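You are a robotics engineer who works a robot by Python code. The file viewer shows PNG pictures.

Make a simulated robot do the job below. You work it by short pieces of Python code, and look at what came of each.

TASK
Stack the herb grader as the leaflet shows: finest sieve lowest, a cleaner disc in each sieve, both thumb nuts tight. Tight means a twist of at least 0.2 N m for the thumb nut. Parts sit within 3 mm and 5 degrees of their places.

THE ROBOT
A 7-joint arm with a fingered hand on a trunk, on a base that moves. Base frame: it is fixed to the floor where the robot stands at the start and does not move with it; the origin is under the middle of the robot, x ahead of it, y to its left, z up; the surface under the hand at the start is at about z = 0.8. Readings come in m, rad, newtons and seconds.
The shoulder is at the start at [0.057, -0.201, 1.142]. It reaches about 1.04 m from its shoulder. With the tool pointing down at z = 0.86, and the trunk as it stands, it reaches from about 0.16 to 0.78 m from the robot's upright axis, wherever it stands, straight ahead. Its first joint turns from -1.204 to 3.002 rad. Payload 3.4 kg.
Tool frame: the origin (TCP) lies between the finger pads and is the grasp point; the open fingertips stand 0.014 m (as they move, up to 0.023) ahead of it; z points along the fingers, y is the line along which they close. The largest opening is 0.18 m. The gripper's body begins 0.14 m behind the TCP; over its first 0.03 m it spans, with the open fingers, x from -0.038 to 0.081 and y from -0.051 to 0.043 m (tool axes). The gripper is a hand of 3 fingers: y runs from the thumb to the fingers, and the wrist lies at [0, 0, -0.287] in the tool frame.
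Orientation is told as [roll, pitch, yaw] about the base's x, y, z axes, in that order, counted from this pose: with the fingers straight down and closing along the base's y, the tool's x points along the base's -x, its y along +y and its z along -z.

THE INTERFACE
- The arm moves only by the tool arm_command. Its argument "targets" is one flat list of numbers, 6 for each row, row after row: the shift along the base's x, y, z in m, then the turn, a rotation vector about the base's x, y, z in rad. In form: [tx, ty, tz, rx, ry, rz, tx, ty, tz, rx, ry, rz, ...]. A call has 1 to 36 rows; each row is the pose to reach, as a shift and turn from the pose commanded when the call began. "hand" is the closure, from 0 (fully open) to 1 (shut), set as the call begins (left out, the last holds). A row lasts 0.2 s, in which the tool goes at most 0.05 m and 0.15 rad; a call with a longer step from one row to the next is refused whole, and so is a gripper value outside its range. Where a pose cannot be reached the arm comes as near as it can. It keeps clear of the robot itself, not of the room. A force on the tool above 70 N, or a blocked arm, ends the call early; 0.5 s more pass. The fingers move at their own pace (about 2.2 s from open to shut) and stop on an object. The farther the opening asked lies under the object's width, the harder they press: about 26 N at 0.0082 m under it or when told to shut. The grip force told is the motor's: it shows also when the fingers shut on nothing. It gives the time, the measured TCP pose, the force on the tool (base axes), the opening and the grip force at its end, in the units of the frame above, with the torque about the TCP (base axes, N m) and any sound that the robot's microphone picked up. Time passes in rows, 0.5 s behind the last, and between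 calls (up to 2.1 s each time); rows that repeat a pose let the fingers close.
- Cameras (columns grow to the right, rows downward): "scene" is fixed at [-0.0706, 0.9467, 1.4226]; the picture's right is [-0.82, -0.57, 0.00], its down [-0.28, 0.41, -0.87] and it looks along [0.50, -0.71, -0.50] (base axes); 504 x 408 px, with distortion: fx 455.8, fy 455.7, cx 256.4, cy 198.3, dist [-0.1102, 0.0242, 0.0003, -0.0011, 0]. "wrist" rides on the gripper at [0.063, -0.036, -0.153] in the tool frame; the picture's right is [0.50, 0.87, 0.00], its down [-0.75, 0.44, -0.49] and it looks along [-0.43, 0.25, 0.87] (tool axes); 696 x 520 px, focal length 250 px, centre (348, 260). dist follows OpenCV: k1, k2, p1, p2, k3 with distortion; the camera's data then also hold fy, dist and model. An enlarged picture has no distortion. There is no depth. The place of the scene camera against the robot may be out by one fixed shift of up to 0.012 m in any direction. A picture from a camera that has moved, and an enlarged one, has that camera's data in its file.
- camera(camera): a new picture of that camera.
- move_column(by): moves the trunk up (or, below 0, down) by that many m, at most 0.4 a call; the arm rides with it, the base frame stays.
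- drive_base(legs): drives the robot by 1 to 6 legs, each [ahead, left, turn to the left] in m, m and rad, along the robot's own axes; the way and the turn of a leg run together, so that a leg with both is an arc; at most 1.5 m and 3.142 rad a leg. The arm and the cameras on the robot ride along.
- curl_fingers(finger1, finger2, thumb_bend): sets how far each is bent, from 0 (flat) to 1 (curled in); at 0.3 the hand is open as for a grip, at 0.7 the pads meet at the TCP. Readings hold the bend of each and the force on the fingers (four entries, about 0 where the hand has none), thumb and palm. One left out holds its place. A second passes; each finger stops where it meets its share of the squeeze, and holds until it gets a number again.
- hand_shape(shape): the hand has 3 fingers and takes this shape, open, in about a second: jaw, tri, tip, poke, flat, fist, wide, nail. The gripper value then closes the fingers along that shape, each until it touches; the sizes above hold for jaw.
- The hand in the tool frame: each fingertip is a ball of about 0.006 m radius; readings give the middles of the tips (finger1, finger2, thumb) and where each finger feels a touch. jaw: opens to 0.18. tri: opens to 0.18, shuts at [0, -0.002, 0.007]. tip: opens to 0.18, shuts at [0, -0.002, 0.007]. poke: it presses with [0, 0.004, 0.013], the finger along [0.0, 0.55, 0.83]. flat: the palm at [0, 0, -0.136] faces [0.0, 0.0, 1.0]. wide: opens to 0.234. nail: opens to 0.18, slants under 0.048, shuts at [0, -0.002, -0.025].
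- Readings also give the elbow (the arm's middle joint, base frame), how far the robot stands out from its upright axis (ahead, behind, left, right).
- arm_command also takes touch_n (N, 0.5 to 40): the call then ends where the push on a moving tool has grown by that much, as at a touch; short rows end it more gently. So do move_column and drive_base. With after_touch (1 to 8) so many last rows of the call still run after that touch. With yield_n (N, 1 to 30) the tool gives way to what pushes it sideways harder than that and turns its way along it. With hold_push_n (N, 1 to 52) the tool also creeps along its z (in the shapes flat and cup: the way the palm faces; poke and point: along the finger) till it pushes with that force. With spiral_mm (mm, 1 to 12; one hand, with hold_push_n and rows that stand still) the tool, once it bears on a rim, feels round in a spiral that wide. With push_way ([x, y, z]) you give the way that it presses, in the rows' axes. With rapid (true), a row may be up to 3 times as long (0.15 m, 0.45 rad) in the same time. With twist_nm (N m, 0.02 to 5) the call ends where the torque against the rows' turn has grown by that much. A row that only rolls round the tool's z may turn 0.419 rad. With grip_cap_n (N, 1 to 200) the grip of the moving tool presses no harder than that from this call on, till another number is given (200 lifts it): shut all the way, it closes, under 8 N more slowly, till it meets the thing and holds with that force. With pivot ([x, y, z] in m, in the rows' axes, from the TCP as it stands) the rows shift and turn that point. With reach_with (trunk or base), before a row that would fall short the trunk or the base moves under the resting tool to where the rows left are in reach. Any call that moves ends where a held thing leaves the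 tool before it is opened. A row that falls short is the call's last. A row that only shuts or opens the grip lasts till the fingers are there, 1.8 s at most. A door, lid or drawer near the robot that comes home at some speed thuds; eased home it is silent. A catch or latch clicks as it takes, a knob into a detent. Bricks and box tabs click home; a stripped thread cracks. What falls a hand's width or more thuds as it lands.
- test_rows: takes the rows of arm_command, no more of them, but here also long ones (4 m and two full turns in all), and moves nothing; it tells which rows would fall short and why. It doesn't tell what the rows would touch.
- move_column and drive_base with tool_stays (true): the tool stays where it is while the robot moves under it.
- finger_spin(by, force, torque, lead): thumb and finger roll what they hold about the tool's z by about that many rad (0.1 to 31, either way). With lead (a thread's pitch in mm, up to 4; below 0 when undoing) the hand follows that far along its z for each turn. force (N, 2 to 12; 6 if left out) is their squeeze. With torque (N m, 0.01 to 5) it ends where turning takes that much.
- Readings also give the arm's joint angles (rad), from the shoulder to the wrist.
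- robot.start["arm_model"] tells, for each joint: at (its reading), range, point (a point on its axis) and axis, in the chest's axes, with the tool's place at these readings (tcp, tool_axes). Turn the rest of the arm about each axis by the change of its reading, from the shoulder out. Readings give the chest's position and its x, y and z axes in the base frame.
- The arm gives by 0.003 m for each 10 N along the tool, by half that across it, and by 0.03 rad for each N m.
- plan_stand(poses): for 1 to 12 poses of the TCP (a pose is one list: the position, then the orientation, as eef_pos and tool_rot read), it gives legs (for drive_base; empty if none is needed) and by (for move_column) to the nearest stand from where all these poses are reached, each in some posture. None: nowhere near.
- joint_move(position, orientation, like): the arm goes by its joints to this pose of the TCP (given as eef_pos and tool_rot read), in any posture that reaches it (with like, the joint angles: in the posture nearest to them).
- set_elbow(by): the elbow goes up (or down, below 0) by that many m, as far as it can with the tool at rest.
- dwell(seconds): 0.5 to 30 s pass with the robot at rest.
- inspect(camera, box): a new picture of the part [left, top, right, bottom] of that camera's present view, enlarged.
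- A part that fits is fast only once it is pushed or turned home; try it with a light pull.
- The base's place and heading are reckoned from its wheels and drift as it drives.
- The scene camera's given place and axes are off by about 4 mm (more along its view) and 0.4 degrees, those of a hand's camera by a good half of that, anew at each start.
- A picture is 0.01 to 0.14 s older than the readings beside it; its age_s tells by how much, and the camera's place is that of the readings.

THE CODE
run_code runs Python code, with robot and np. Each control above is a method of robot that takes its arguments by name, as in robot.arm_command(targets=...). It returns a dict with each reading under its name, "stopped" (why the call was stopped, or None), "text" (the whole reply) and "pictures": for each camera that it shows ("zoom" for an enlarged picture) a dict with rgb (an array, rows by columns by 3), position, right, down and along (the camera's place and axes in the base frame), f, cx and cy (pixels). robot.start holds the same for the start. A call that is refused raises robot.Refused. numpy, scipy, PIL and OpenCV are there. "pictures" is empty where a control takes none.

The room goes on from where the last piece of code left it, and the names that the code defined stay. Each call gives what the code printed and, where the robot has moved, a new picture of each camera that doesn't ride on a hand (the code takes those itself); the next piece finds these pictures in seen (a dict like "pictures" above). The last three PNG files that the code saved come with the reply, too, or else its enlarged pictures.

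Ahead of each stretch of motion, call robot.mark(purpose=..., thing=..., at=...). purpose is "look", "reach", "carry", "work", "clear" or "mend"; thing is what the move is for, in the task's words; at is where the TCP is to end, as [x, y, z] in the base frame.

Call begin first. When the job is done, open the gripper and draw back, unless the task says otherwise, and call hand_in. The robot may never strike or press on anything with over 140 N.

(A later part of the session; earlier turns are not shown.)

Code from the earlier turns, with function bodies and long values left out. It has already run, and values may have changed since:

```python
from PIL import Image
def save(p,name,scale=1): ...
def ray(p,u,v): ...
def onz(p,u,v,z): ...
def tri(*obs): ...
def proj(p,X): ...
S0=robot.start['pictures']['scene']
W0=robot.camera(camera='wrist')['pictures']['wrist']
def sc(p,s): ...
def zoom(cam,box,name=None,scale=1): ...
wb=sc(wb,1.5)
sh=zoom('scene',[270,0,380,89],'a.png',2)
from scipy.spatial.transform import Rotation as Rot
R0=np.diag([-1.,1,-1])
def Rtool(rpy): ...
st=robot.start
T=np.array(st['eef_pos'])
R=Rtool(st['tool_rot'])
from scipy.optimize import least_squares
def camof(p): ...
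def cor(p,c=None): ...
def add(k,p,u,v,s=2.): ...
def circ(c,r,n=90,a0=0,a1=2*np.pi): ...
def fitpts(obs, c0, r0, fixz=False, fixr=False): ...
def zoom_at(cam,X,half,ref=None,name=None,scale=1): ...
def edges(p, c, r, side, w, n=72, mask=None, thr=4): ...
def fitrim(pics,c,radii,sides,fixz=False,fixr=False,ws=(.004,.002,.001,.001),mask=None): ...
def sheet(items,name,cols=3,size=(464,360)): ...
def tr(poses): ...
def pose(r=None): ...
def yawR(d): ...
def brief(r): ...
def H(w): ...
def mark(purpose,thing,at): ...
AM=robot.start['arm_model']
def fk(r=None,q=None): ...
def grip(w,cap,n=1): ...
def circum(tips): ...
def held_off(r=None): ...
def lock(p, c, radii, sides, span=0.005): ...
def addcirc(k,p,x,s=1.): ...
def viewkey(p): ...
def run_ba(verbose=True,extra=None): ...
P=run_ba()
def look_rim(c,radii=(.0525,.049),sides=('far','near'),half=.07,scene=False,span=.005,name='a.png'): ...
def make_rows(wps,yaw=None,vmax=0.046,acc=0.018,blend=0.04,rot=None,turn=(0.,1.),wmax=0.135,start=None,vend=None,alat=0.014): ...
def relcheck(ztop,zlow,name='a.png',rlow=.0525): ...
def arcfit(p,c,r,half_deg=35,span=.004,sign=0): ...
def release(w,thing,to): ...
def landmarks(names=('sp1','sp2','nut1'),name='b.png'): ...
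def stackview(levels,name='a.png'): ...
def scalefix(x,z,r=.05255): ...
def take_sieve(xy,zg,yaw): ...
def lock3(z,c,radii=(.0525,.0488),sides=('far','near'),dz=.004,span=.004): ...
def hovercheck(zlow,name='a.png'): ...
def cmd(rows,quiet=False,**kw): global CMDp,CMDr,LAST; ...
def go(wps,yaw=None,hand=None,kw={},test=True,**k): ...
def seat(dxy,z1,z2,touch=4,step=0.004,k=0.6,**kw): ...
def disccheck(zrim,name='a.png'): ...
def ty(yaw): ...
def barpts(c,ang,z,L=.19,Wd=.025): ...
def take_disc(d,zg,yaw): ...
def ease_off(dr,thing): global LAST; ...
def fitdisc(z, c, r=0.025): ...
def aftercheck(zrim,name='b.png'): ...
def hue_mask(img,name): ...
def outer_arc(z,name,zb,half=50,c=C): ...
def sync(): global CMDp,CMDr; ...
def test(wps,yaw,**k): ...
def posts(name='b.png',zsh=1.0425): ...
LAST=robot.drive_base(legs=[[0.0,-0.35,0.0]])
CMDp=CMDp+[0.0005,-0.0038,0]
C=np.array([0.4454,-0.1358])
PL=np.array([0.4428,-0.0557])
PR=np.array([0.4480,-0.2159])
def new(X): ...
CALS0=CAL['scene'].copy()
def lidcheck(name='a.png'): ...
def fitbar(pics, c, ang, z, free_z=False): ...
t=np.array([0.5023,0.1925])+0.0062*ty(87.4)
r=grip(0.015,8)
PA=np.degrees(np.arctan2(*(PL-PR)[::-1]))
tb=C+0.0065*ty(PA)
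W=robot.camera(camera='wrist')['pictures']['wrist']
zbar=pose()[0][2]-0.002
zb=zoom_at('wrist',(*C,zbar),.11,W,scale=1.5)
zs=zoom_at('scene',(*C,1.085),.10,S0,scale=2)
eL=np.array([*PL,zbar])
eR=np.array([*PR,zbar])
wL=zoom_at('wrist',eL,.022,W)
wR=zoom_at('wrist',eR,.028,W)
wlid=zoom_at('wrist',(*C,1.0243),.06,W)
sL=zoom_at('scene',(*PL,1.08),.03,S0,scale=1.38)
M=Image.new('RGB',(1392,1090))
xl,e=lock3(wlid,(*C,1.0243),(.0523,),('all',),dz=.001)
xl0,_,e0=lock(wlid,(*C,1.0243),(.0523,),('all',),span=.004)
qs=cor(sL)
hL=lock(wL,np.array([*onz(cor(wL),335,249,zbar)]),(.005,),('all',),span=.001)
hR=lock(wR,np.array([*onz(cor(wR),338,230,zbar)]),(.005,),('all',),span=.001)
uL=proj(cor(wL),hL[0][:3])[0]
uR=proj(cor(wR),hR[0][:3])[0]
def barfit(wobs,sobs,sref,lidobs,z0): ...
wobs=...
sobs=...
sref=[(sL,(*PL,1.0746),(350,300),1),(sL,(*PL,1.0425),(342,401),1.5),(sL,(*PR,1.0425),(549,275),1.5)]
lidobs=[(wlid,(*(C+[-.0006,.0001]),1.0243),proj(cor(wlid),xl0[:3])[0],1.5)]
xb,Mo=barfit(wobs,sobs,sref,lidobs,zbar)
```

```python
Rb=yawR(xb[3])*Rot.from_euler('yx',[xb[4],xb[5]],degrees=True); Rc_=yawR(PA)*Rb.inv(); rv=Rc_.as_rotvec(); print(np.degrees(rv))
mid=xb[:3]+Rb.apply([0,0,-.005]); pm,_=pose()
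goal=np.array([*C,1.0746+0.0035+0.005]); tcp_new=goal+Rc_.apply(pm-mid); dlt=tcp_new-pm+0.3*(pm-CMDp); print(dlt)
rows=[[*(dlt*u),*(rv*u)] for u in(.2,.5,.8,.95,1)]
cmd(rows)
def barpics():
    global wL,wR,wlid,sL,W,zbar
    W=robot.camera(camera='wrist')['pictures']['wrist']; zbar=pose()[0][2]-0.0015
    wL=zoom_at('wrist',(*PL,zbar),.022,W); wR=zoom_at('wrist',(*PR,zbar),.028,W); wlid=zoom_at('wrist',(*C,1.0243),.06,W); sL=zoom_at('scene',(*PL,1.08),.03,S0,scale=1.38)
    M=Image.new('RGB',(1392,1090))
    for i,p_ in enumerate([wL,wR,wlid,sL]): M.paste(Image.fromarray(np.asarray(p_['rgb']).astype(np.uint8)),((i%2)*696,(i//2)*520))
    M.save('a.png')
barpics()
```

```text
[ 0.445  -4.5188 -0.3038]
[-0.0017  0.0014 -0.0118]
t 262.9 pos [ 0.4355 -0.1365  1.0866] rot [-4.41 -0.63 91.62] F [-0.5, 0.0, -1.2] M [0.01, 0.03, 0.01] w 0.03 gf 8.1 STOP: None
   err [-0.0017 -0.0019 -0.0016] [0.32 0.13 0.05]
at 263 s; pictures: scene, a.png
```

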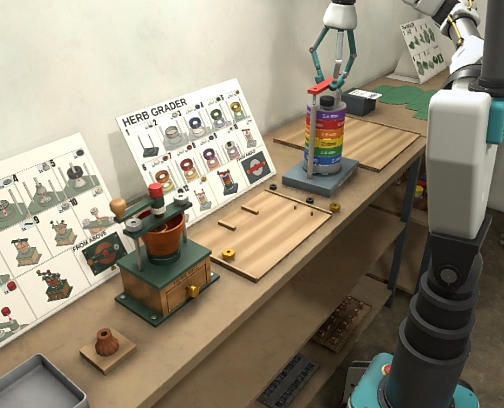

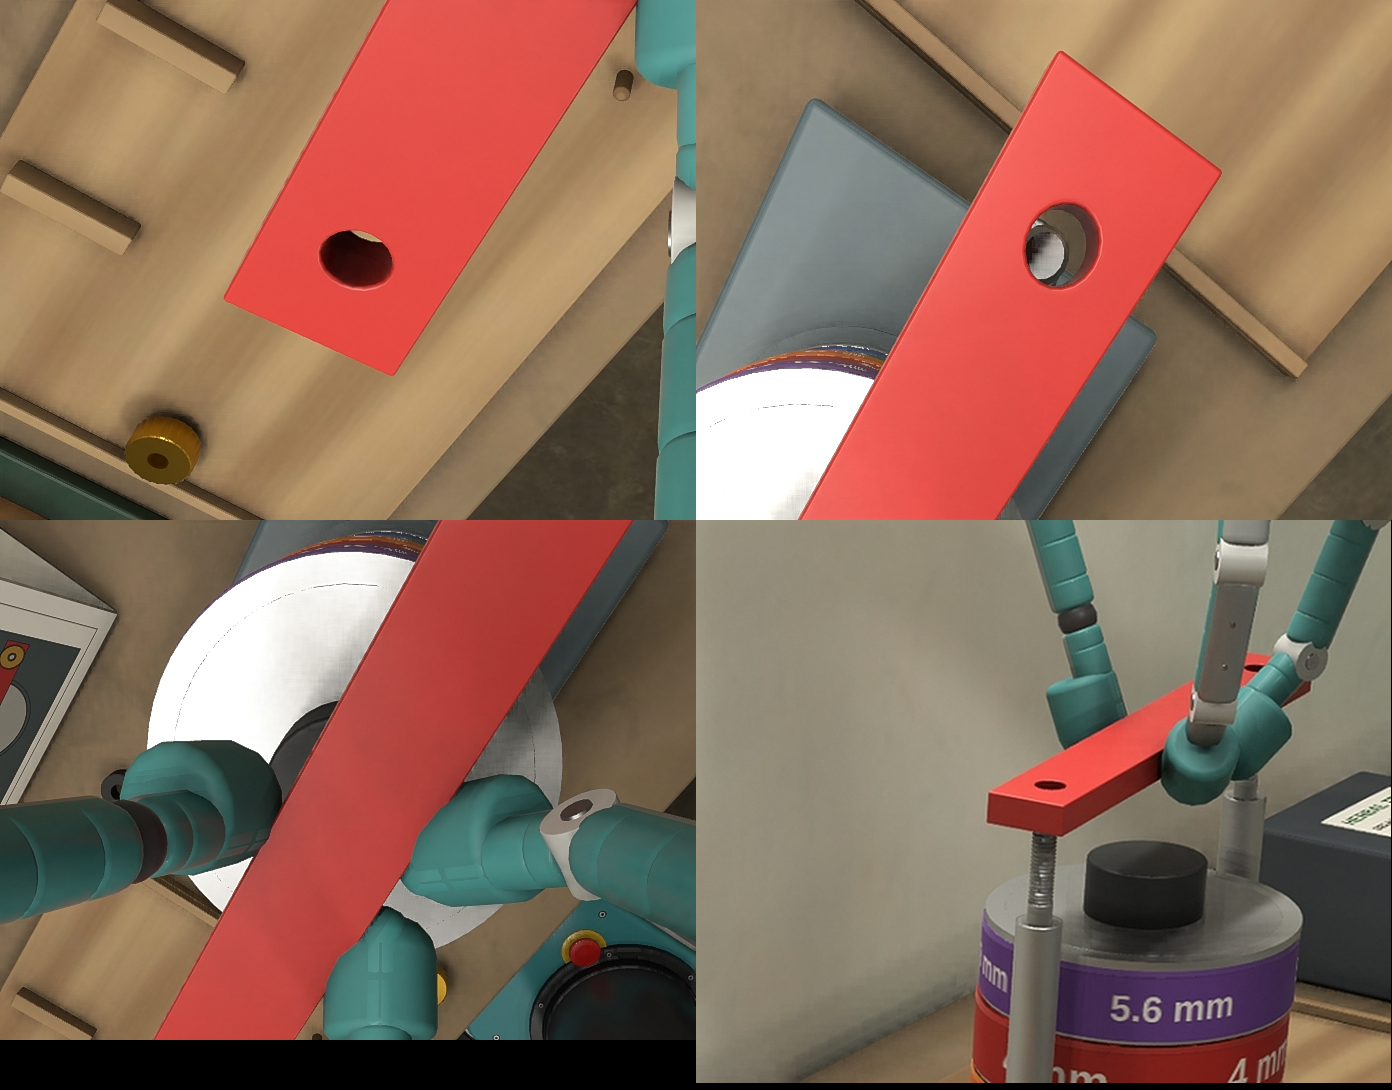

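```python
xl0,_,e0=lock(wlid,(*C,1.0243),(.0523,),('all',),span=.004); print('lid',xl0,e0)
hL=lock(wL,np.array([*onz(cor(wL),356,259,zbar)]),(.005,),('all',),span=.001); hR=lock(wR,np.array([*onz(cor(wR),367,246,zbar)]),(.005,),('all',),span=.001)
uL=proj(cor(wL),hL[0][:3])[0]; uR=proj(cor(wR),hR[0][:3])[0]; print(uL,uR)
wobs=[(wL,'Lf',(223,298),1.5),(wL,'Ln',(394,376),1.5),(wL,'hL',uL,1),(wR,'Rf',(364,50),1.5),(wR,'Rn',(526,172),1.5),(wR,'hR',uR,1)]
sobs=[(sL,'Lf',(292,274),1),(sL,'Ln',(367,287),1),(sL,'Lfb',(292,304),1),(sL,'Lnb',(367,317),1),(sL,'hL',(354,265),1)]
lidobs=[(wlid,(*(C+[-.0006,.0001]),1.0243),proj(cor(wlid),xl0[:3])[0],1.5),(wR,(*PR,1.0746),(347,254),2)]
xb,Mo=barfit(wobs,sobs,sref,lidobs,zbar)
```

```text
lid [ 0.4452 -0.1367  1.0243  0.0526] [3e-05, 37, 39]
[356.0105 259.0408] [366.1595 245.7032]
pose [ 0.4449 -0.1368  1.086  91.7357  0.5126  0.1922  0.1931  0.0256] bw [ 0.0004 -0.0014  0.0016] bs [ 0.0001 -0.0007  0.0004] cost 8.771836188397659
[ 1.6  0.6  0.3 -0.9  1.1  0.  -0.4  0.2  0.9 -0.2 -1.  -0.2  0.2  0.2
 -0.7  0.1  0.6  0.1  0.1 -0.1  0.5 -1.2  0.9 -1.3 -1.   0.8 -1.   1.
  0.3  0.5 -0.5  0.4  0.7 -0.1  0.7 -0.1  0.1  0.3 -0.5 -0.1]
hLb-PL [-0.0003 -0.0013  0.0007] hRb-PR [-0.0007 -0.001   0.0022]
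at 263 s; pictures: none, as the robot has not moved
```

```python
r=seat([0.0,0.0003],1.083,1.049,touch=3.5,step=0.004,k=0); print(r['finger forces'],r['fingertips'])
barpics()
```

```text
t 265.6 pos [ 0.4374 -0.1348  1.0557] rot [-4.41 -0.63 91.62] F [0.4, 0.0, 0.3] M [0.01, 0.0, -0.04] w 0.0299 gf 8.3 STOP: stopped in row 11: the force on the tool changed by as much as was asked; the commanded pose now lies on the row's line, as far along as the tool got
   err [ 0.0002 -0.0005  0.    ] [0.32 0.13 0.05]
[4.3, 5.8, 0.0, 0.1, 8.7, 0.0] [[0.0085, 0.0102, 0.005], [-0.0084, 0.0103, 0.0035], [0.0004, -0.0241, 0.0067]]
at 266 s; pictures: scene, a.png
```

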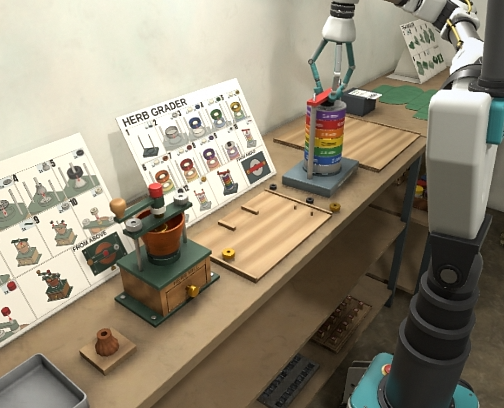

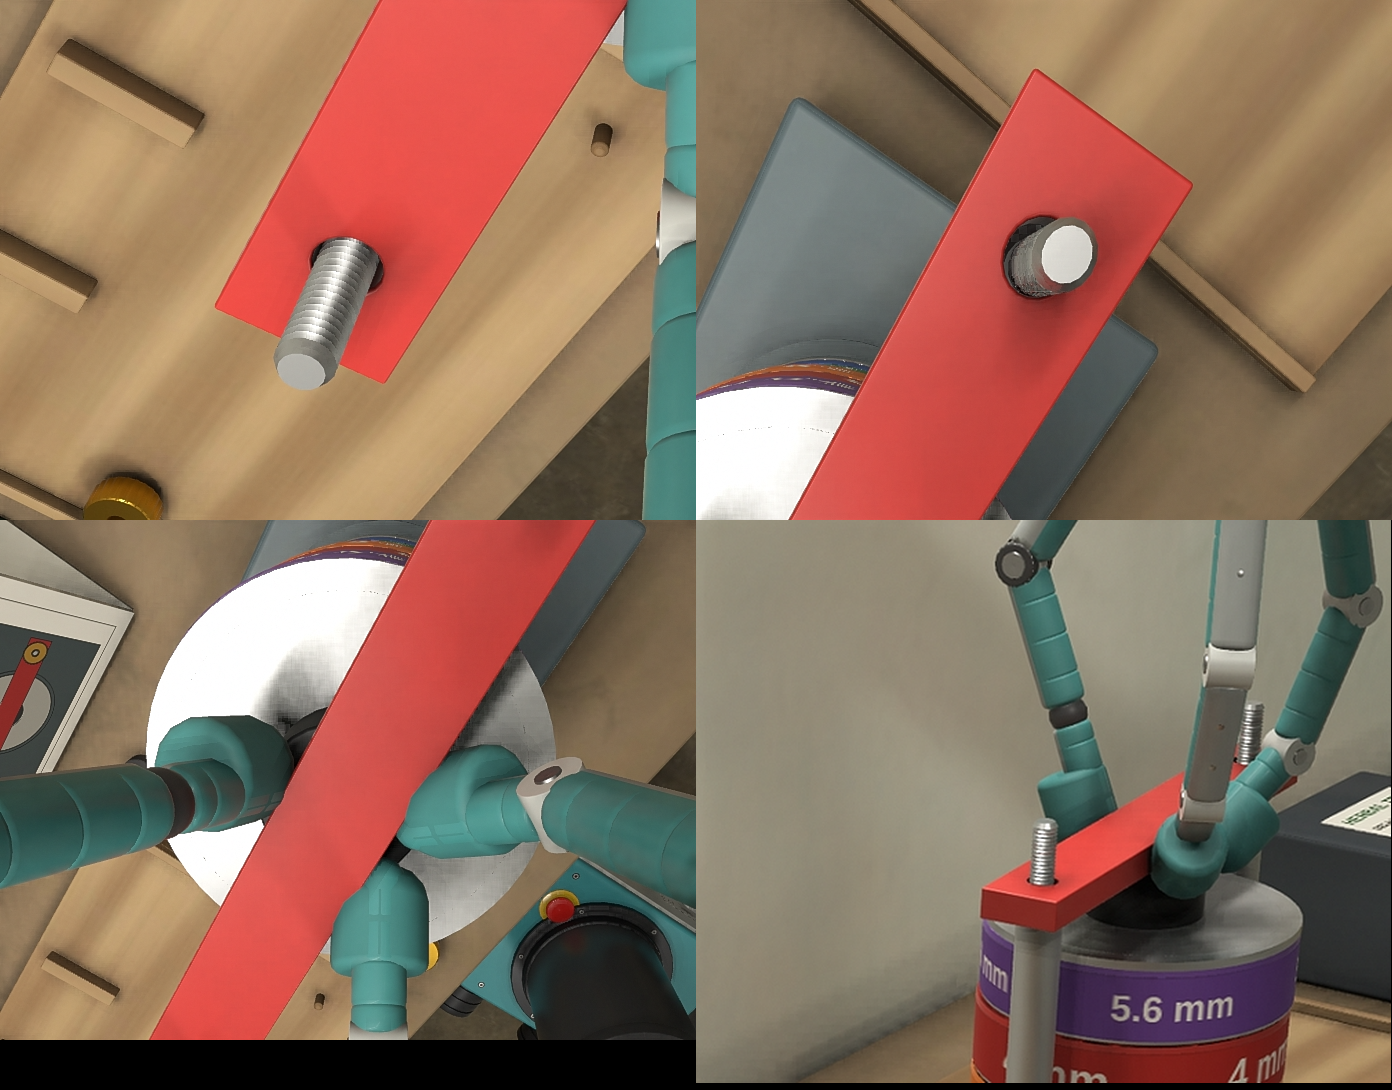

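```python
p=CMDp.copy(); mark('clear','red bar',(*p[:2],1.11))
LAST=robot.hand_shape(shape='tip'); brief(LAST); print(LAST['fingertips'])
q=cor(wb)
print('tray rim',[onz(q,*uv,.813) for uv in[(958,281),(720,596),(973,290),(830,450)]])
print('base',P['corner fl'],P['corner bl'],P['sp1'],P['sp2'],P['nut1'],P['nut2'])
s1=zoom_at('scene',(*C,1.06),.1,S0,scale=2); save(s1,'a.png')
s2=zoom('scene',[262,172,346,228],None,2); save(s2,'b.png')
W=robot.camera(camera='wrist')['pictures']['wrist']; save(W,'c.png',1.5)
```

```text
t 266.6 pos [ 0.4373 -0.1348  1.0559] rot [-4.41 -0.57 91.73] F [0.5, -0.4, 0.0] M [0.01, 0.03, 0.02] w 0.1781 gf 0.0 STOP: None
[[0.0801, 0.0447, 0.009], [-0.082, 0.0469, 0.0074], [-0.0003, -0.0939, 0.008]]
tray rim [array([0.3231, 0.0432, 0.813 ]), array([0.5032, 0.0365, 0.813 ]), array([0.3227, 0.0516, 0.813 ]), array([0.4127, 0.0397, 0.813 ])]
base [ 0.3692 -0.0305  0.8322] [ 0.5151 -0.0235  0.8321] [0.4054 0.0131 0.8104] [0.526  0.0052 0.8104] [0.3329 0.0112 0.8157] [0.4279 0.3314 0.824 ]
at 267 s; pictures: scene, a.png, b.png, c.png
```

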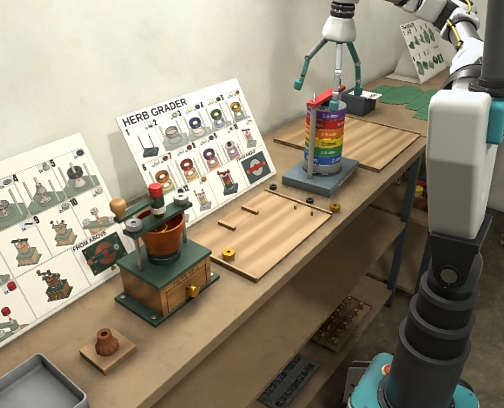

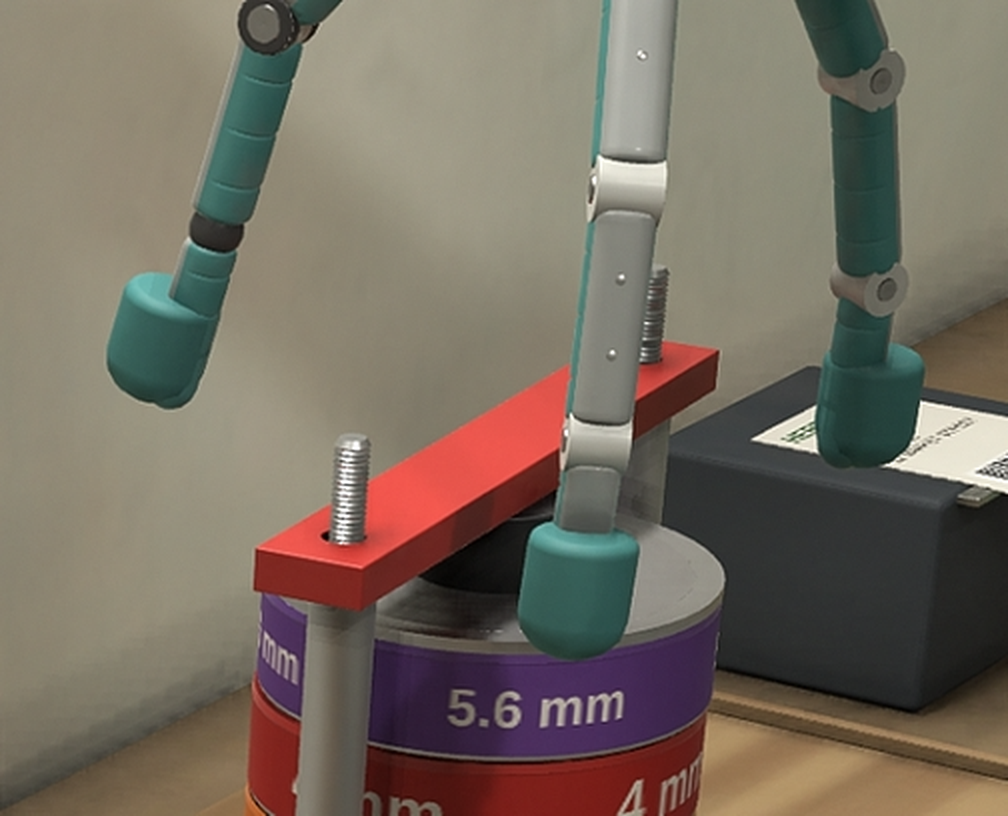

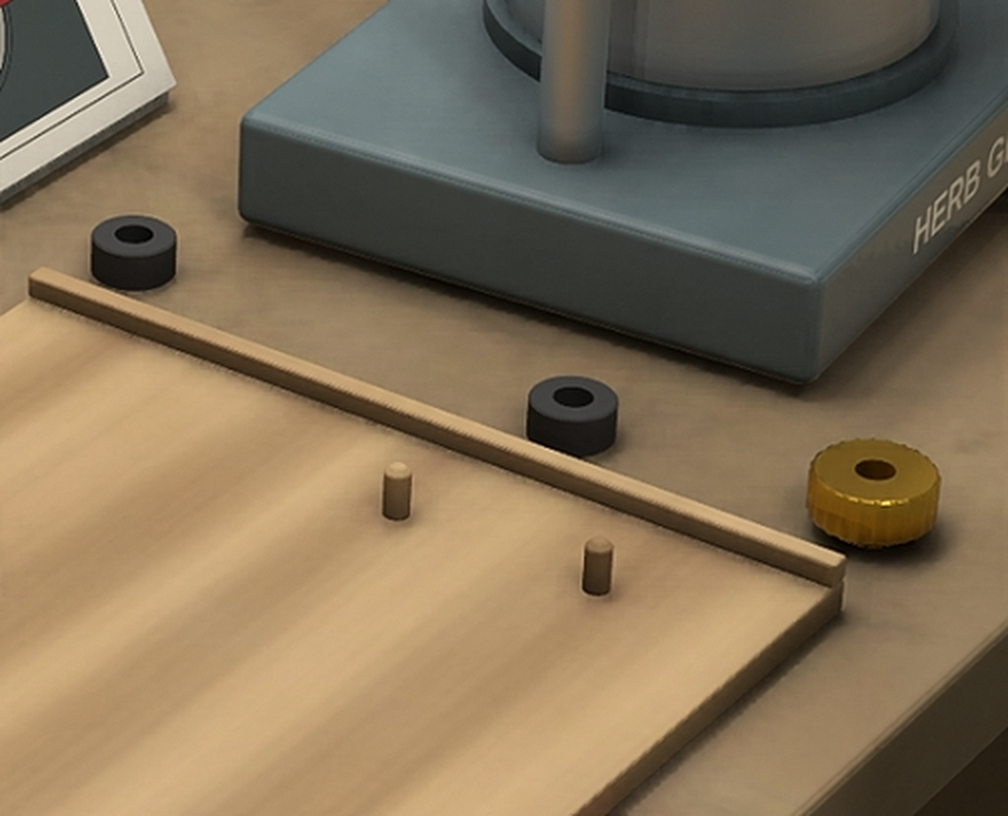

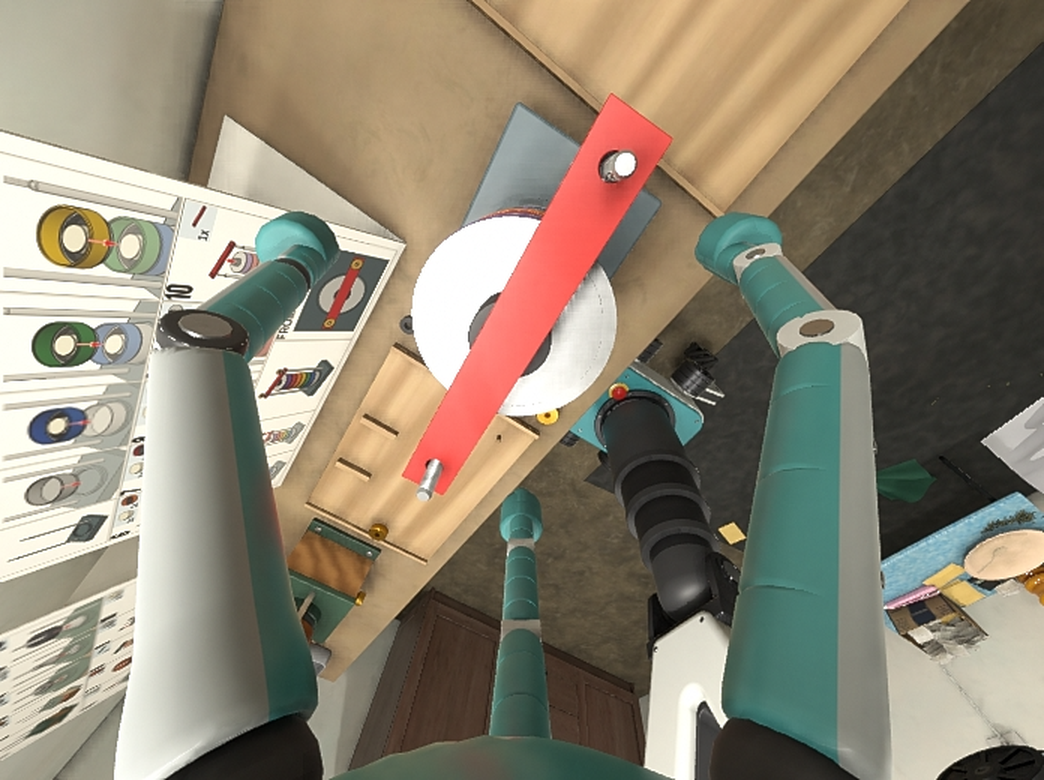

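```python
def inplane(p_,uv,pos,rpy,alpha,cal=None):
    o,d=ray(cor(p_,cal),*uv); Rt=Rtool(np.radians(rpy)); o=Rt.T@(o-pos); d=Rt.T@d; e=np.array([np.cos(alpha),np.sin(alpha),0]); n=np.array([-e[1],e[0],0])
    X=o-d*(o@n)/(d@n); return np.round([X@e,X[2]],4)
for uv in[(321,46),(372,194)]: print('thumb r=.024',inplane(sL,uv,np.array([0.4374,-0.1348,1.0557]),[-4.41,-0.63,91.62],-np.pi/2))
for uv in[(470,100),(296,332),(231,509)]: print('f2 open',inplane(sh,uv,T,np.degrees(st['tool_rot']),np.radians(150),CALS0))
for uv in[(268,25),(216,234)]: print('thumb open',inplane(s1,uv,pose()[0],np.degrees(LAST['tool_rot']),-np.pi/2))
q=cor(s2)
for k,uv in {'sp2':(134,234),'sp1':(573,397),'nut1':(875,469)}.items():
    z0=.815 if k=='nut1' else .8095
    x,_,e=lock(s2,onz(q,*uv,z0),(.014 if k=='nut1' else .0099,),('far',),span=.002); print(k,x,e,'hole',onz(q,*uv,z0),'map',new(P[k]))
print('rim end',onz(q,45,268,.813),onz(q,845,556,.813),'leaf',onz(q,172,105,.80),onz(q,0,208,.80),'base',onz(q,241,120,.831),onz(q,815,278,.831))
```

```text
thumb r=.024 [ 0.0667 -0.0694]
thumb r=.024 [ 0.0415 -0.0264]
f2 open [ 0.0328 -0.1372]
f2 open [ 0.0764 -0.077 ]
f2 open [ 0.0923 -0.0287]
thumb open [ 0.0789 -0.0768]
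thumb open [ 0.0853 -0.0278]
sp2 [ 0.5267 -0.0024  0.8095  0.0098] [8e-05, 36, 36] hole [ 0.5268 -0.0027  0.8095] map [ 0.5254 -0.0009  0.8104]
sp1 [0.4057 0.0065 0.8095 0.0097] [7e-05, 36, 36] hole [0.4057 0.0063 0.8095] map [0.4048 0.0081 0.8104]
nut1 [0.3328 0.0064 0.815  0.0136] [7e-05, 35, 36] hole [0.3332 0.0055 0.815 ] map [0.3324 0.0069 0.8157]
rim end [0.5314 0.0281 0.813 ] [0.324  0.0382 0.813 ] leaf [ 0.5647 -0.0795  0.8   ] [ 0.5697 -0.0106  0.8   ] base [ 0.5153 -0.0304  0.831 ] [ 0.3699 -0.0369  0.831 ]
at 267 s; pictures: none, as the robot has not moved
```

```python
p=pose()[0]; mark('clear','red bar',(*p[:2],p[2]+0.10))
LAST=robot.move_column(by=0.10); brief(LAST); print(LAST['chest position']); sync()
sp=np.array([0.4052,0.0075])
mark('reach','black spacer',(*sp,0.8135))
go([(0.41,0.0,1.14),(0.40,0.055,1.05),(0.402,0.04,0.90),(0.404,0.022,0.858)],yaw=0,hand=H(0.031),blend=[.08,.05,.03],turn=(0.0,.7))
print(LAST['joint angles'],LAST['elbow'],LAST['fingertips'])
x,zd=look_rim(np.array([*sp,.8095]),(.0098,),('all',),half=.045,span=.006)
zoom('scene',[250,40,400,225],'b.png',2);
```

```text
t 268.3 pos [ 0.4371 -0.1345  1.1556] rot [-4.53 -0.29 91.73] F [-0.9, 0.8, 0.1] M [0.0, 0.02, 0.01] w 0.1794 gf 0.0 STOP: None
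[0.0136, 0.1208, 1.2503]
t 272.2 pos [0.4029 0.0214 0.8569] rot [0.11 0.   0.11] F [0.5, 0.4, 0.1] M [0.0, 0.02, -0.01] w 0.0308 gf 0.0 STOP: None
   err [-0.0011 -0.0006 -0.0011] [0.11 0.   0.11]
[1.51, 0.747, -1.747, 1.995, -1.737, 1.384, 2.827] [0.3269, -0.3154, 1.2195] [[0.0191, 0.0108, 0.007], [-0.0189, 0.0117, 0.0069], [-0.0002, -0.022, 0.0072]]
rim [0.4058 0.0094 0.8095 0.0099] [3e-05, 45, 55] rel [ 0.0029 -0.012  -0.0474]
at 272 s; pictures: scene, a.png, b.png
```

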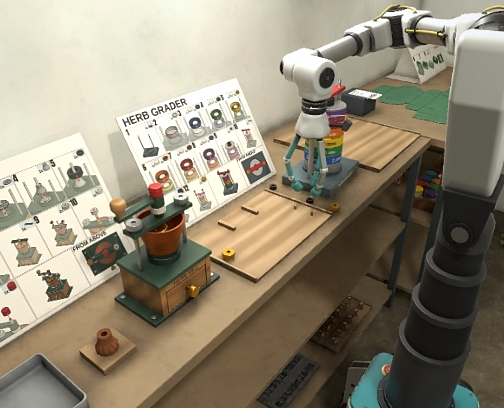

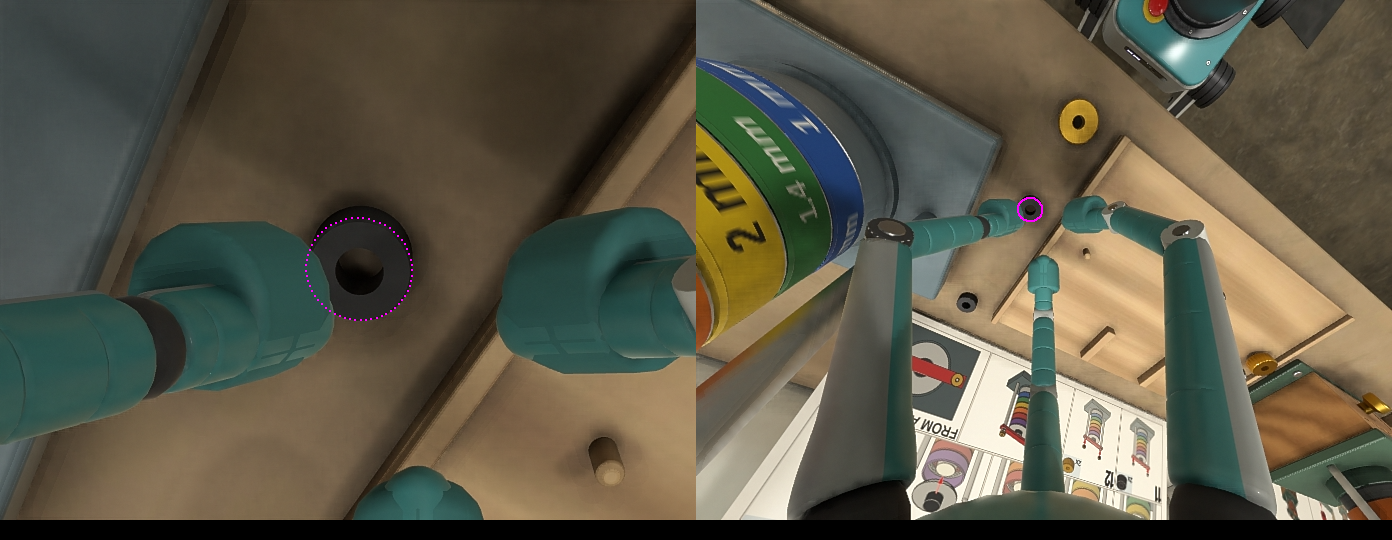

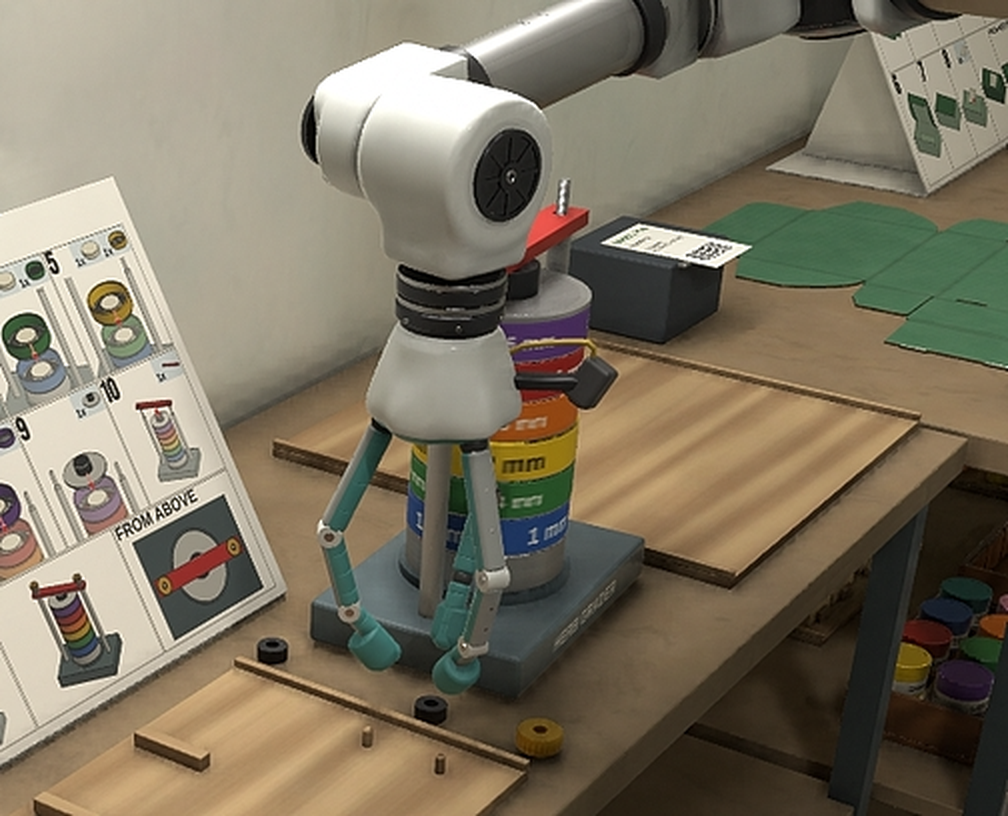

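```python
sw=zoom('scene',[270,35,354,103],None,2)
def frames(r=None,q=None,dz=0):
    r=r or LAST; q=np.array(r['joint angles']) if q is None else q
    Rm=np.eye(3);t=np.zeros(3);pts=[];axs=[]
    for i in range(7):
        pt=np.array(AM['point'][i]);ax=np.array(AM['axis'][i]);ax=ax/np.linalg.norm(ax); pts.append(Rm@pt+t); axs.append(Rm@ax)
        Ri=Rot.from_rotvec(ax*(q[i]-AM['at'][i])).as_matrix(); t=t+Rm@(pt-Ri@pt); Rm=Rm@Ri
    pts.append(Rm@np.array(AM['tcp'])+t); A=np.array(r['chest axes']).T
    return np.array(pts)@A.T+np.array(r['chest position'])+[0,0,dz],np.array(axs)@A.T,A@Rm@np.array(AM['tool_axes']).T
pts_,axs,Rt=frames(); bias=pose()[0]-pts_[7]; print(bias); Wc=pts_[5]+bias; ef=-axs[4]; et=axs[5]*np.sign(axs[5][0]); ev=np.cross(ef,et); ev*=np.sign(ev[2]); print(Wc,ef,et,ev)
a=np.linspace(0,2*np.pi,40,endpoint=False)[:,None]
def ringp(t,r,s=0): return Wc+et*t+ef*s+r*(np.cos(a)*ef+np.sin(a)*ev)
def line(A,B): return np.linspace(A,B,20)
cur=[ringp(-.05,.037),ringp(.08,.033),line(Wc+et*.08-ev*.035,Wc+et*.08-ev*.035+ef*.08),line(Wc+et*.08+ev*.035,Wc+et*.08+ev*.035+ef*.08),line(Wc+ef*.08+ev*.035+et*.08,Wc+ef*.08+ev*.035-et*.035),line(Wc-ev*.03+ef*.1,Wc-ev*.03+ef*.22)]
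sheet([(sw,cur)],'a.png',cols=1,size=(1008,816))
```

```text
[ 0.001  -0.0016 -0.003 ]
[0.4019 0.0222 1.1441] [-0.304  -0.9341  0.187 ] [ 0.9511 -0.3086  0.0042] [0.0538 0.1791 0.9823]
at 272 s; pictures: a.png
```

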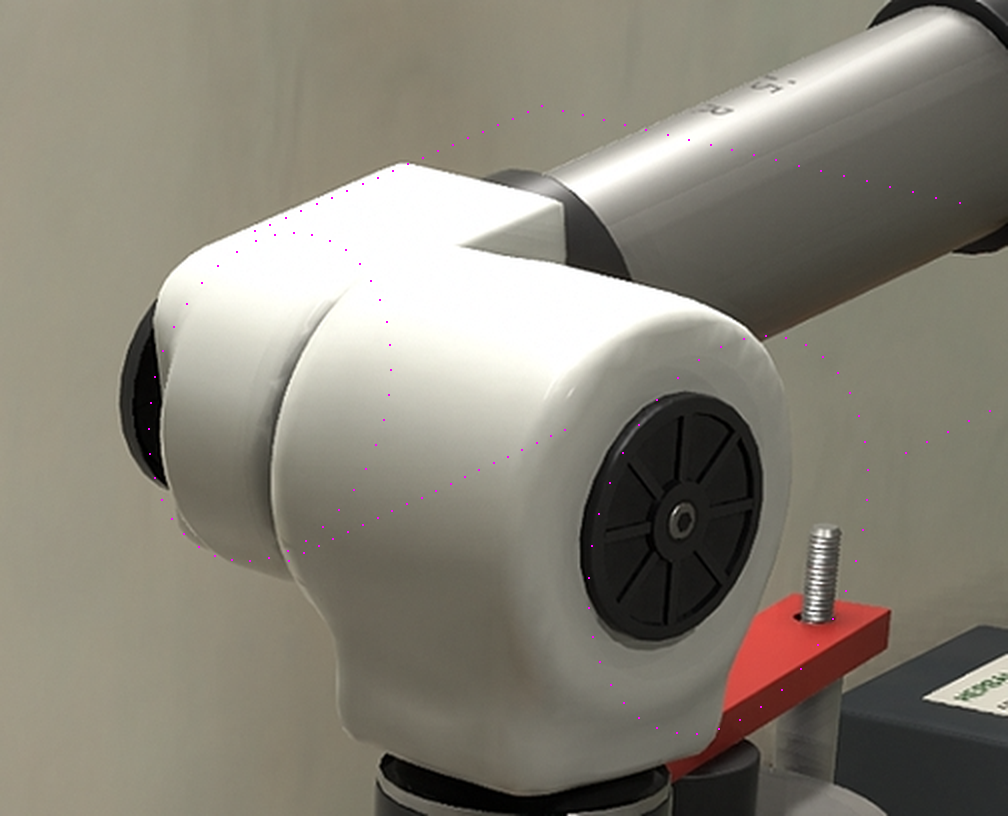

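```python
def ik(pos,Rw,ez,dz=0,q0=None):
    q0=np.array(LAST['joint angles']) if q0 is None else q0; rng=np.array(AM['range'])
    def f(q):
        p_,a_,Rt=frames(q=q,dz=dz); return np.concatenate([p_[7]+bias-pos,0.3*Rot.from_matrix(Rt@(Rw.as_matrix()@R0).T).as_rotvec(),[0.1*(p_[3][2]-ez)]])
    s=least_squares(f,np.clip(q0,rng[:,0]+.01,rng[:,1]-.01),bounds=(rng[:,0],rng[:,1])); return s.x,np.abs(s.fun[:6]).max()
eb=(PL-PR)/np.linalg.norm(PL-PR); nb=np.array([eb[1],-eb[0]])
OBST=np.array([[*PL,z] for z in np.linspace(1.0525,1.0746,6)]+[[*PR,1.0746]]+[[*(C+eb*s+nb*t),z] for s in np.linspace(-.096,.096,25) for t in(-.0128,.0128) for z in(1.0425,1.0525)])
ORAD=np.array([.004]*7+[0]*100)
def gap(q,dz=0):
    p_,a_,Rt=frames(q=q,dz=dz); Wc=p_[5]+bias; ef=-a_[4]; et=a_[5]*SG; ev=np.cross(ef,et); X=OBST-Wc; s,t,v=X@ef,X@et,X@ev
    def slab(u,a,b): return np.maximum(0,np.maximum(a-u,u-b))
    dA=np.hypot(np.maximum(0,np.hypot(s,v)-.038),slab(t,-.045,.055)); dF=np.hypot(np.maximum(0,np.hypot(slab(s,0,.055),v)-.035),slab(t,.05,.092))
    dB=np.sqrt(slab(s,.035,.06)**2+slab(t,-.025,.09)**2+slab(v,-.033,.033)**2); dT=np.hypot(slab(s,.05,.3),np.maximum(0,np.hypot(t,v)-.034))
    h=X@Rt[:,2]; rr=np.linalg.norm(X-np.outer(h,Rt[:,2]),axis=1); dN=np.hypot(slab(h,0,.058),np.maximum(0,rr-.045)); dFl=np.hypot(slab(h,.05,.10),np.maximum(0,rr-.034))
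    return np.round([(d-ORAD).min() for d in(dA,dF,dB,dT,dN,dFl)],3),np.round(np.degrees([np.arctan2(ef[1],ef[0])%(2*np.pi),np.arcsin(ef[2])]))
SG=np.sign(axs[5][0]); print('now',gap(np.array(LAST['joint angles'])))
for nm,pos,yw in(('sp1',(0.4058,0.0094,0.8135),0),('sp2',(0.5267,-0.001,0.8135),138)):
  for dz in(0,0.15):
    for ez in(1.2,1.3,1.4):
      for tilt in(0,-5):
        q,e=ik(np.array(pos),Rot.from_euler('x',tilt,degrees=True)*yawR(yw),ez+dz*.5,dz); print(nm,dz,round(frames(q=q,dz=dz)[0][3][2],2),tilt,round(e,4),*gap(q,dz),np.round(q,2))
```

```text
now (array([0.051, 0.041, 0.043, 0.064, 0.04 , 0.034]), array([252.,  11.]))
sp1 0 1.2 0 0.0 [ 0.013 -0.002  0.     0.032  0.01   0.021] [250.  15.] [ 1.45  0.76 -1.79  1.95 -1.8   1.32  2.79]
sp1 0 1.2 -5 0.0 [0.039 0.007 0.009 0.038 0.029 0.039] [253.  14.] [ 1.46  0.69 -1.8   1.93 -1.82  1.4   2.85]
sp1 0 1.3 0 0.0 [0.016 0.011 0.014 0.041 0.01  0.021] [253.  33.] [ 1.81  0.62 -2.25  1.95 -1.61  0.99  2.84]
sp1 0 1.3 -5 0.0 [0.04  0.026 0.028 0.048 0.029 0.039] [256.  33.] [ 1.8   0.55 -2.24  1.93 -1.63  1.07  2.9 ]
sp1 0 1.37 0 0.0002 [0.015 0.017 0.028 0.055 0.01  0.021] [252.  50.] [ 2.02  0.42 -2.57  1.95 -1.42  0.7   2.82]
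sp1 0 1.38 -5 0.0002 [0.04  0.038 0.041 0.063 0.029 0.039] [253.  52.] [ 2.02  0.33 -2.57  1.93 -1.41  0.75  2.88]
sp1 0.15 1.27 0 0.0 [0.012 0.005 0.008 0.041 0.01  0.021] [248.  27.] [ 1.23  0.66 -1.88  1.71 -1.98  1.1   2.75]
sp1 0.15 1.27 -5 0.0 [0.037 0.018 0.02  0.047 0.029 0.039] [251.  27.] [ 1.24  0.59 -1.9   1.69 -2.    1.19  2.82]
sp1 0.15 1.37 0 0.0 [0.019 0.019 0.028 0.051 0.01  0.021] [256.  49.] [ 1.59  0.43 -2.43  1.7  -1.73  0.72  2.9 ]
sp1 0.15 1.37 -5 0.0 [0.042 0.04  0.042 0.059 0.029 0.039] [259.  49.] [ 1.59  0.35 -2.43  1.68 -1.73  0.8   2.96]
sp1 0.15 1.4 0 0.0006 [0.02  0.022 0.034 0.057 0.01  0.021] [258.  56.] [ 1.67  0.33 -2.57  1.7  -1.65  0.6   2.93]
sp1 0.15 1.4 -5 0.0007 [0.044 0.045 0.048 0.065 0.029 0.039] [260.  56.] [ 1.67  0.26 -2.57  1.68 -1.64  0.68  2.98]
sp2 0 1.2 0 0.0 [0.051 0.072 0.027 0.022 0.036 0.047] [232.  15.] [ 1.46  0.66 -1.75  1.56 -1.69  1.31  0.07]
sp2 0 1.2 -5 0.0 [0.066 0.078 0.04  0.02  0.048 0.058] [235.  15.] [ 1.46  0.6  -1.75  1.54 -1.73  1.38  0.13]
sp2 0 1.3 0 0.0 [0.051 0.085 0.039 0.044 0.036 0.047] [231.  35.] [ 1.8   0.52 -2.29  1.56 -1.36  0.97  0.06]
sp2 0 1.3 -5 0.0 [0.066 0.087 0.051 0.049 0.048 0.058] [233.  34.] [ 1.79  0.47 -2.27  1.54 -1.4   1.04  0.12]
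sp2 0 1.35 0 0.0004 [0.053 0.086 0.052 0.053 0.036 0.047] [226.  46.] [ 1.95  0.39 -2.57  1.58 -1.11  0.77 -0.03]
sp2 0 1.35 -5 0.0003 [0.067 0.089 0.063 0.063 0.047 0.058] [227.  47.] [ 1.95  0.32 -2.57  1.56 -1.15  0.82  0.05]
sp2 0.15 1.28 0 0.0 [0.052 0.076 0.034 0.035 0.036 0.047] [228.  28.] [ 1.25  0.55 -1.81  1.32 -1.78  1.09  0.01]
sp2 0.15 1.28 -5 0.0 [0.067 0.079 0.047 0.038 0.048 0.058] [230.  27.] [ 1.26  0.5  -1.83  1.3  -1.84  1.16  0.07]
sp2 0.15 1.37 0 0.0 [0.053 0.089 0.055 0.058 0.036 0.047] [227.  51.] [ 1.6   0.34 -2.51  1.32 -1.25  0.67 -0.02]
sp2 0.15 1.37 -5 0.0 [0.067 0.093 0.067 0.068 0.048 0.058] [228.  51.] [ 1.6   0.28 -2.5   1.3  -1.31  0.75  0.07]
sp2 0.15 1.38 0 0.0008 [0.053 0.089 0.057 0.06  0.036 0.047] [226.  54.] [ 1.62  0.31 -2.57  1.33 -1.19  0.63 -0.04]
sp2 0.15 1.38 -5 0.0008 [0.067 0.094 0.07  0.07  0.047 0.058] [227.  53.] [ 1.62  0.25 -2.57  1.31 -1.25  0.71  0.06]
at 272 s; pictures: none, as the robot has not moved
```

```python
mark('reach','black spacer',(0.4062,0.0096,0.8135))
LAST=robot.set_elbow(by=0.14); brief(LAST); print(LAST['elbow'],LAST['joint angles'],pose()[0]-CMDp)
x,zd=look_rim(np.array([0.4058,0.0094,.8095]),(.0098,),('all',),half=.045,span=.004)
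TILT=Rot.from_euler('x',-3,degrees=True)
s_=x[:2]+[0.0004,0.0003]
go([(*s_,0.838),(*s_,0.828)],rot=TILT*yawR(0),hand=H(0.027),blend=[.006],acc=0.006,vmax=0.012)
print(LAST['elbow'],gap(np.array(LAST['joint angles'])),LAST['fingertips'])
x,zd=look_rim(np.array([*s_,.8095]),(.0098,),('all',),half=.04,span=.004,scene=True)
```

```text
t 273.8 pos [0.4029 0.0214 0.8572] rot [ 0.11 -0.11  0.06] F [0.3, -0.4, 0.0] M [0.01, 0.03, -0.02] w 0.0308 gf 0.0 STOP: None
[0.351, -0.2564, 1.3632] [2.012, 0.532, -2.374, 2.002, -1.457, 0.908, 2.843] [-0.0011 -0.0006 -0.0008]
rim [0.4057 0.0095 0.8095 0.0099] [2e-05, 44, 55] rel [ 0.0028 -0.0119 -0.0477]
t 275.3 pos [0.406  0.0091 0.8269] rot [-2.81  0.06  0.  ] F [-0.6, 0.2, 0.3] M [-0.02, -0.01, -0.02] w 0.0266 gf 0.0 STOP: None
   err [-0.0001 -0.0007 -0.0011] [ 0.19  0.06 -0.  ]
[0.3558, -0.2617, 1.3143] (array([0.037, 0.032, 0.034, 0.056, 0.023, 0.032]), array([254.,  34.])) [[0.0163, 0.0096, 0.0079], [-0.0178, 0.009, 0.007], [0.0006, -0.0199, 0.0072]]
rim [0.4029 0.0081 0.8095 0.0099] [2e-05, 61, 72] rel [-0.0031 -0.001  -0.0174]
at 275 s; pictures: scene, a.png
```

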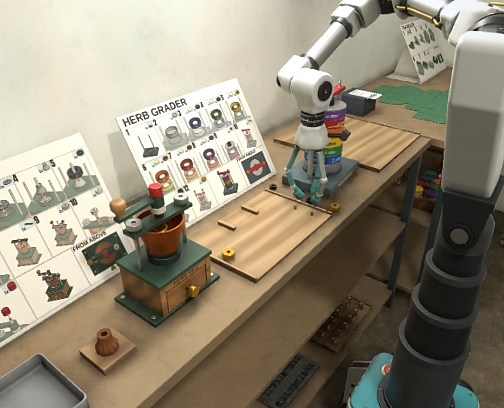

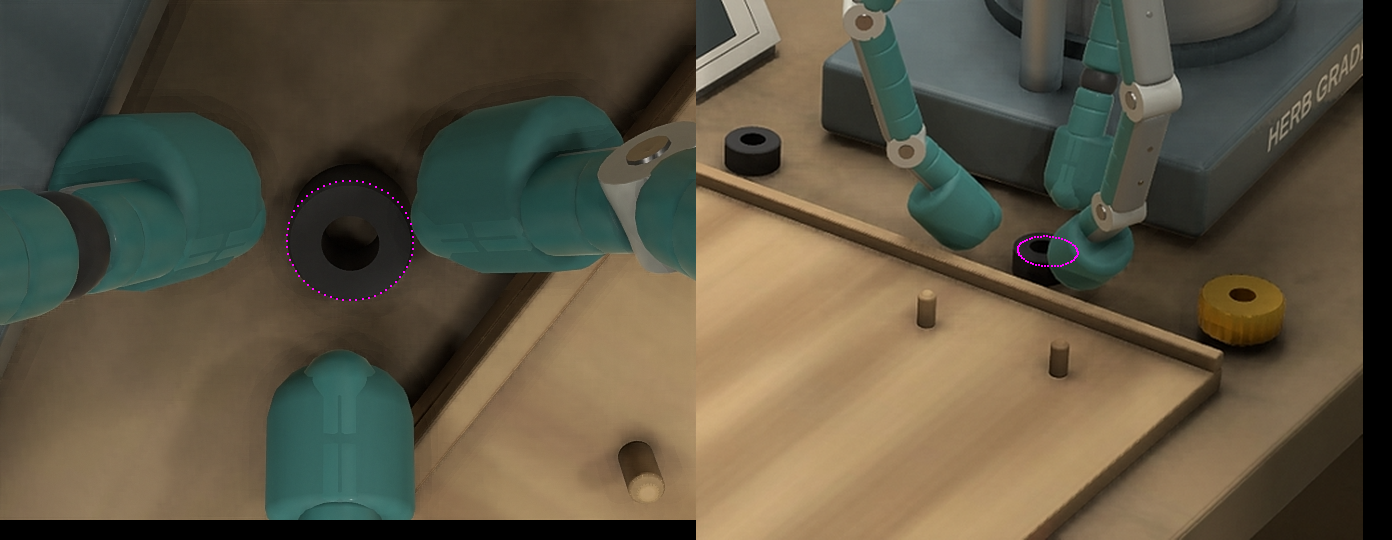

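```python
ca,sa_=np.cos(np.radians(29.5)),np.sin(np.radians(29.5)); er=np.array([np.cos(np.radians(-30)),np.sin(np.radians(-30)),0])
MOUNT=dict(position=np.array([0.0628,-0.0362,-0.153]),right=np.array([.5,np.sqrt(.75),0]),along=-er*sa_+np.array([0,0,ca]),down=-er*ca-np.array([0,0,sa_]))
def toolpic(p_):
    q=dict(p_); q.update(MOUNT); q['cam']='wrist'; return q
pm,rm=pose(); Rt=rm.as_matrix()@R0
print(Rt.T@(zd['position']-pm),Rt.T@zd['along'],Rt.T@zd['right'],MOUNT['along']); print(R.T@(W0['position']-T),R.T@W0['along'],R.T@W0['right'])
q=cor(toolpic(zd)); tips=np.array(LAST['fingertips']); print(proj(q,tips))
def ballring(q,c,r=.006):
    d=c-q['position']; d/=np.linalg.norm(d); u=np.cross(d,[1,0,0]); u/=np.linalg.norm(u); v=np.cross(d,u); a=np.linspace(0,2*np.pi,40)[:,None]; return c+r*(np.cos(a)*u+np.sin(a)*v)
sheet([(toolpic(zd),[ballring(q,t_) for t_ in tips])],'a.png',cols=1,size=(1392,1040))
```

```text
[ 0.0639 -0.0369 -0.1526] [-0.4279  0.2467  0.8694] [0.5005 0.8658 0.0007] [-0.4265  0.2462  0.8704]
[ 0.0612 -0.0362 -0.1531] [-0.4246  0.2448  0.8716] [ 0.4981  0.8671 -0.0009]
[[451.8133 217.9732]
 [333.3008 394.1201]
 [223.2777 212.7721]]
at 275 s; pictures: a.png
```

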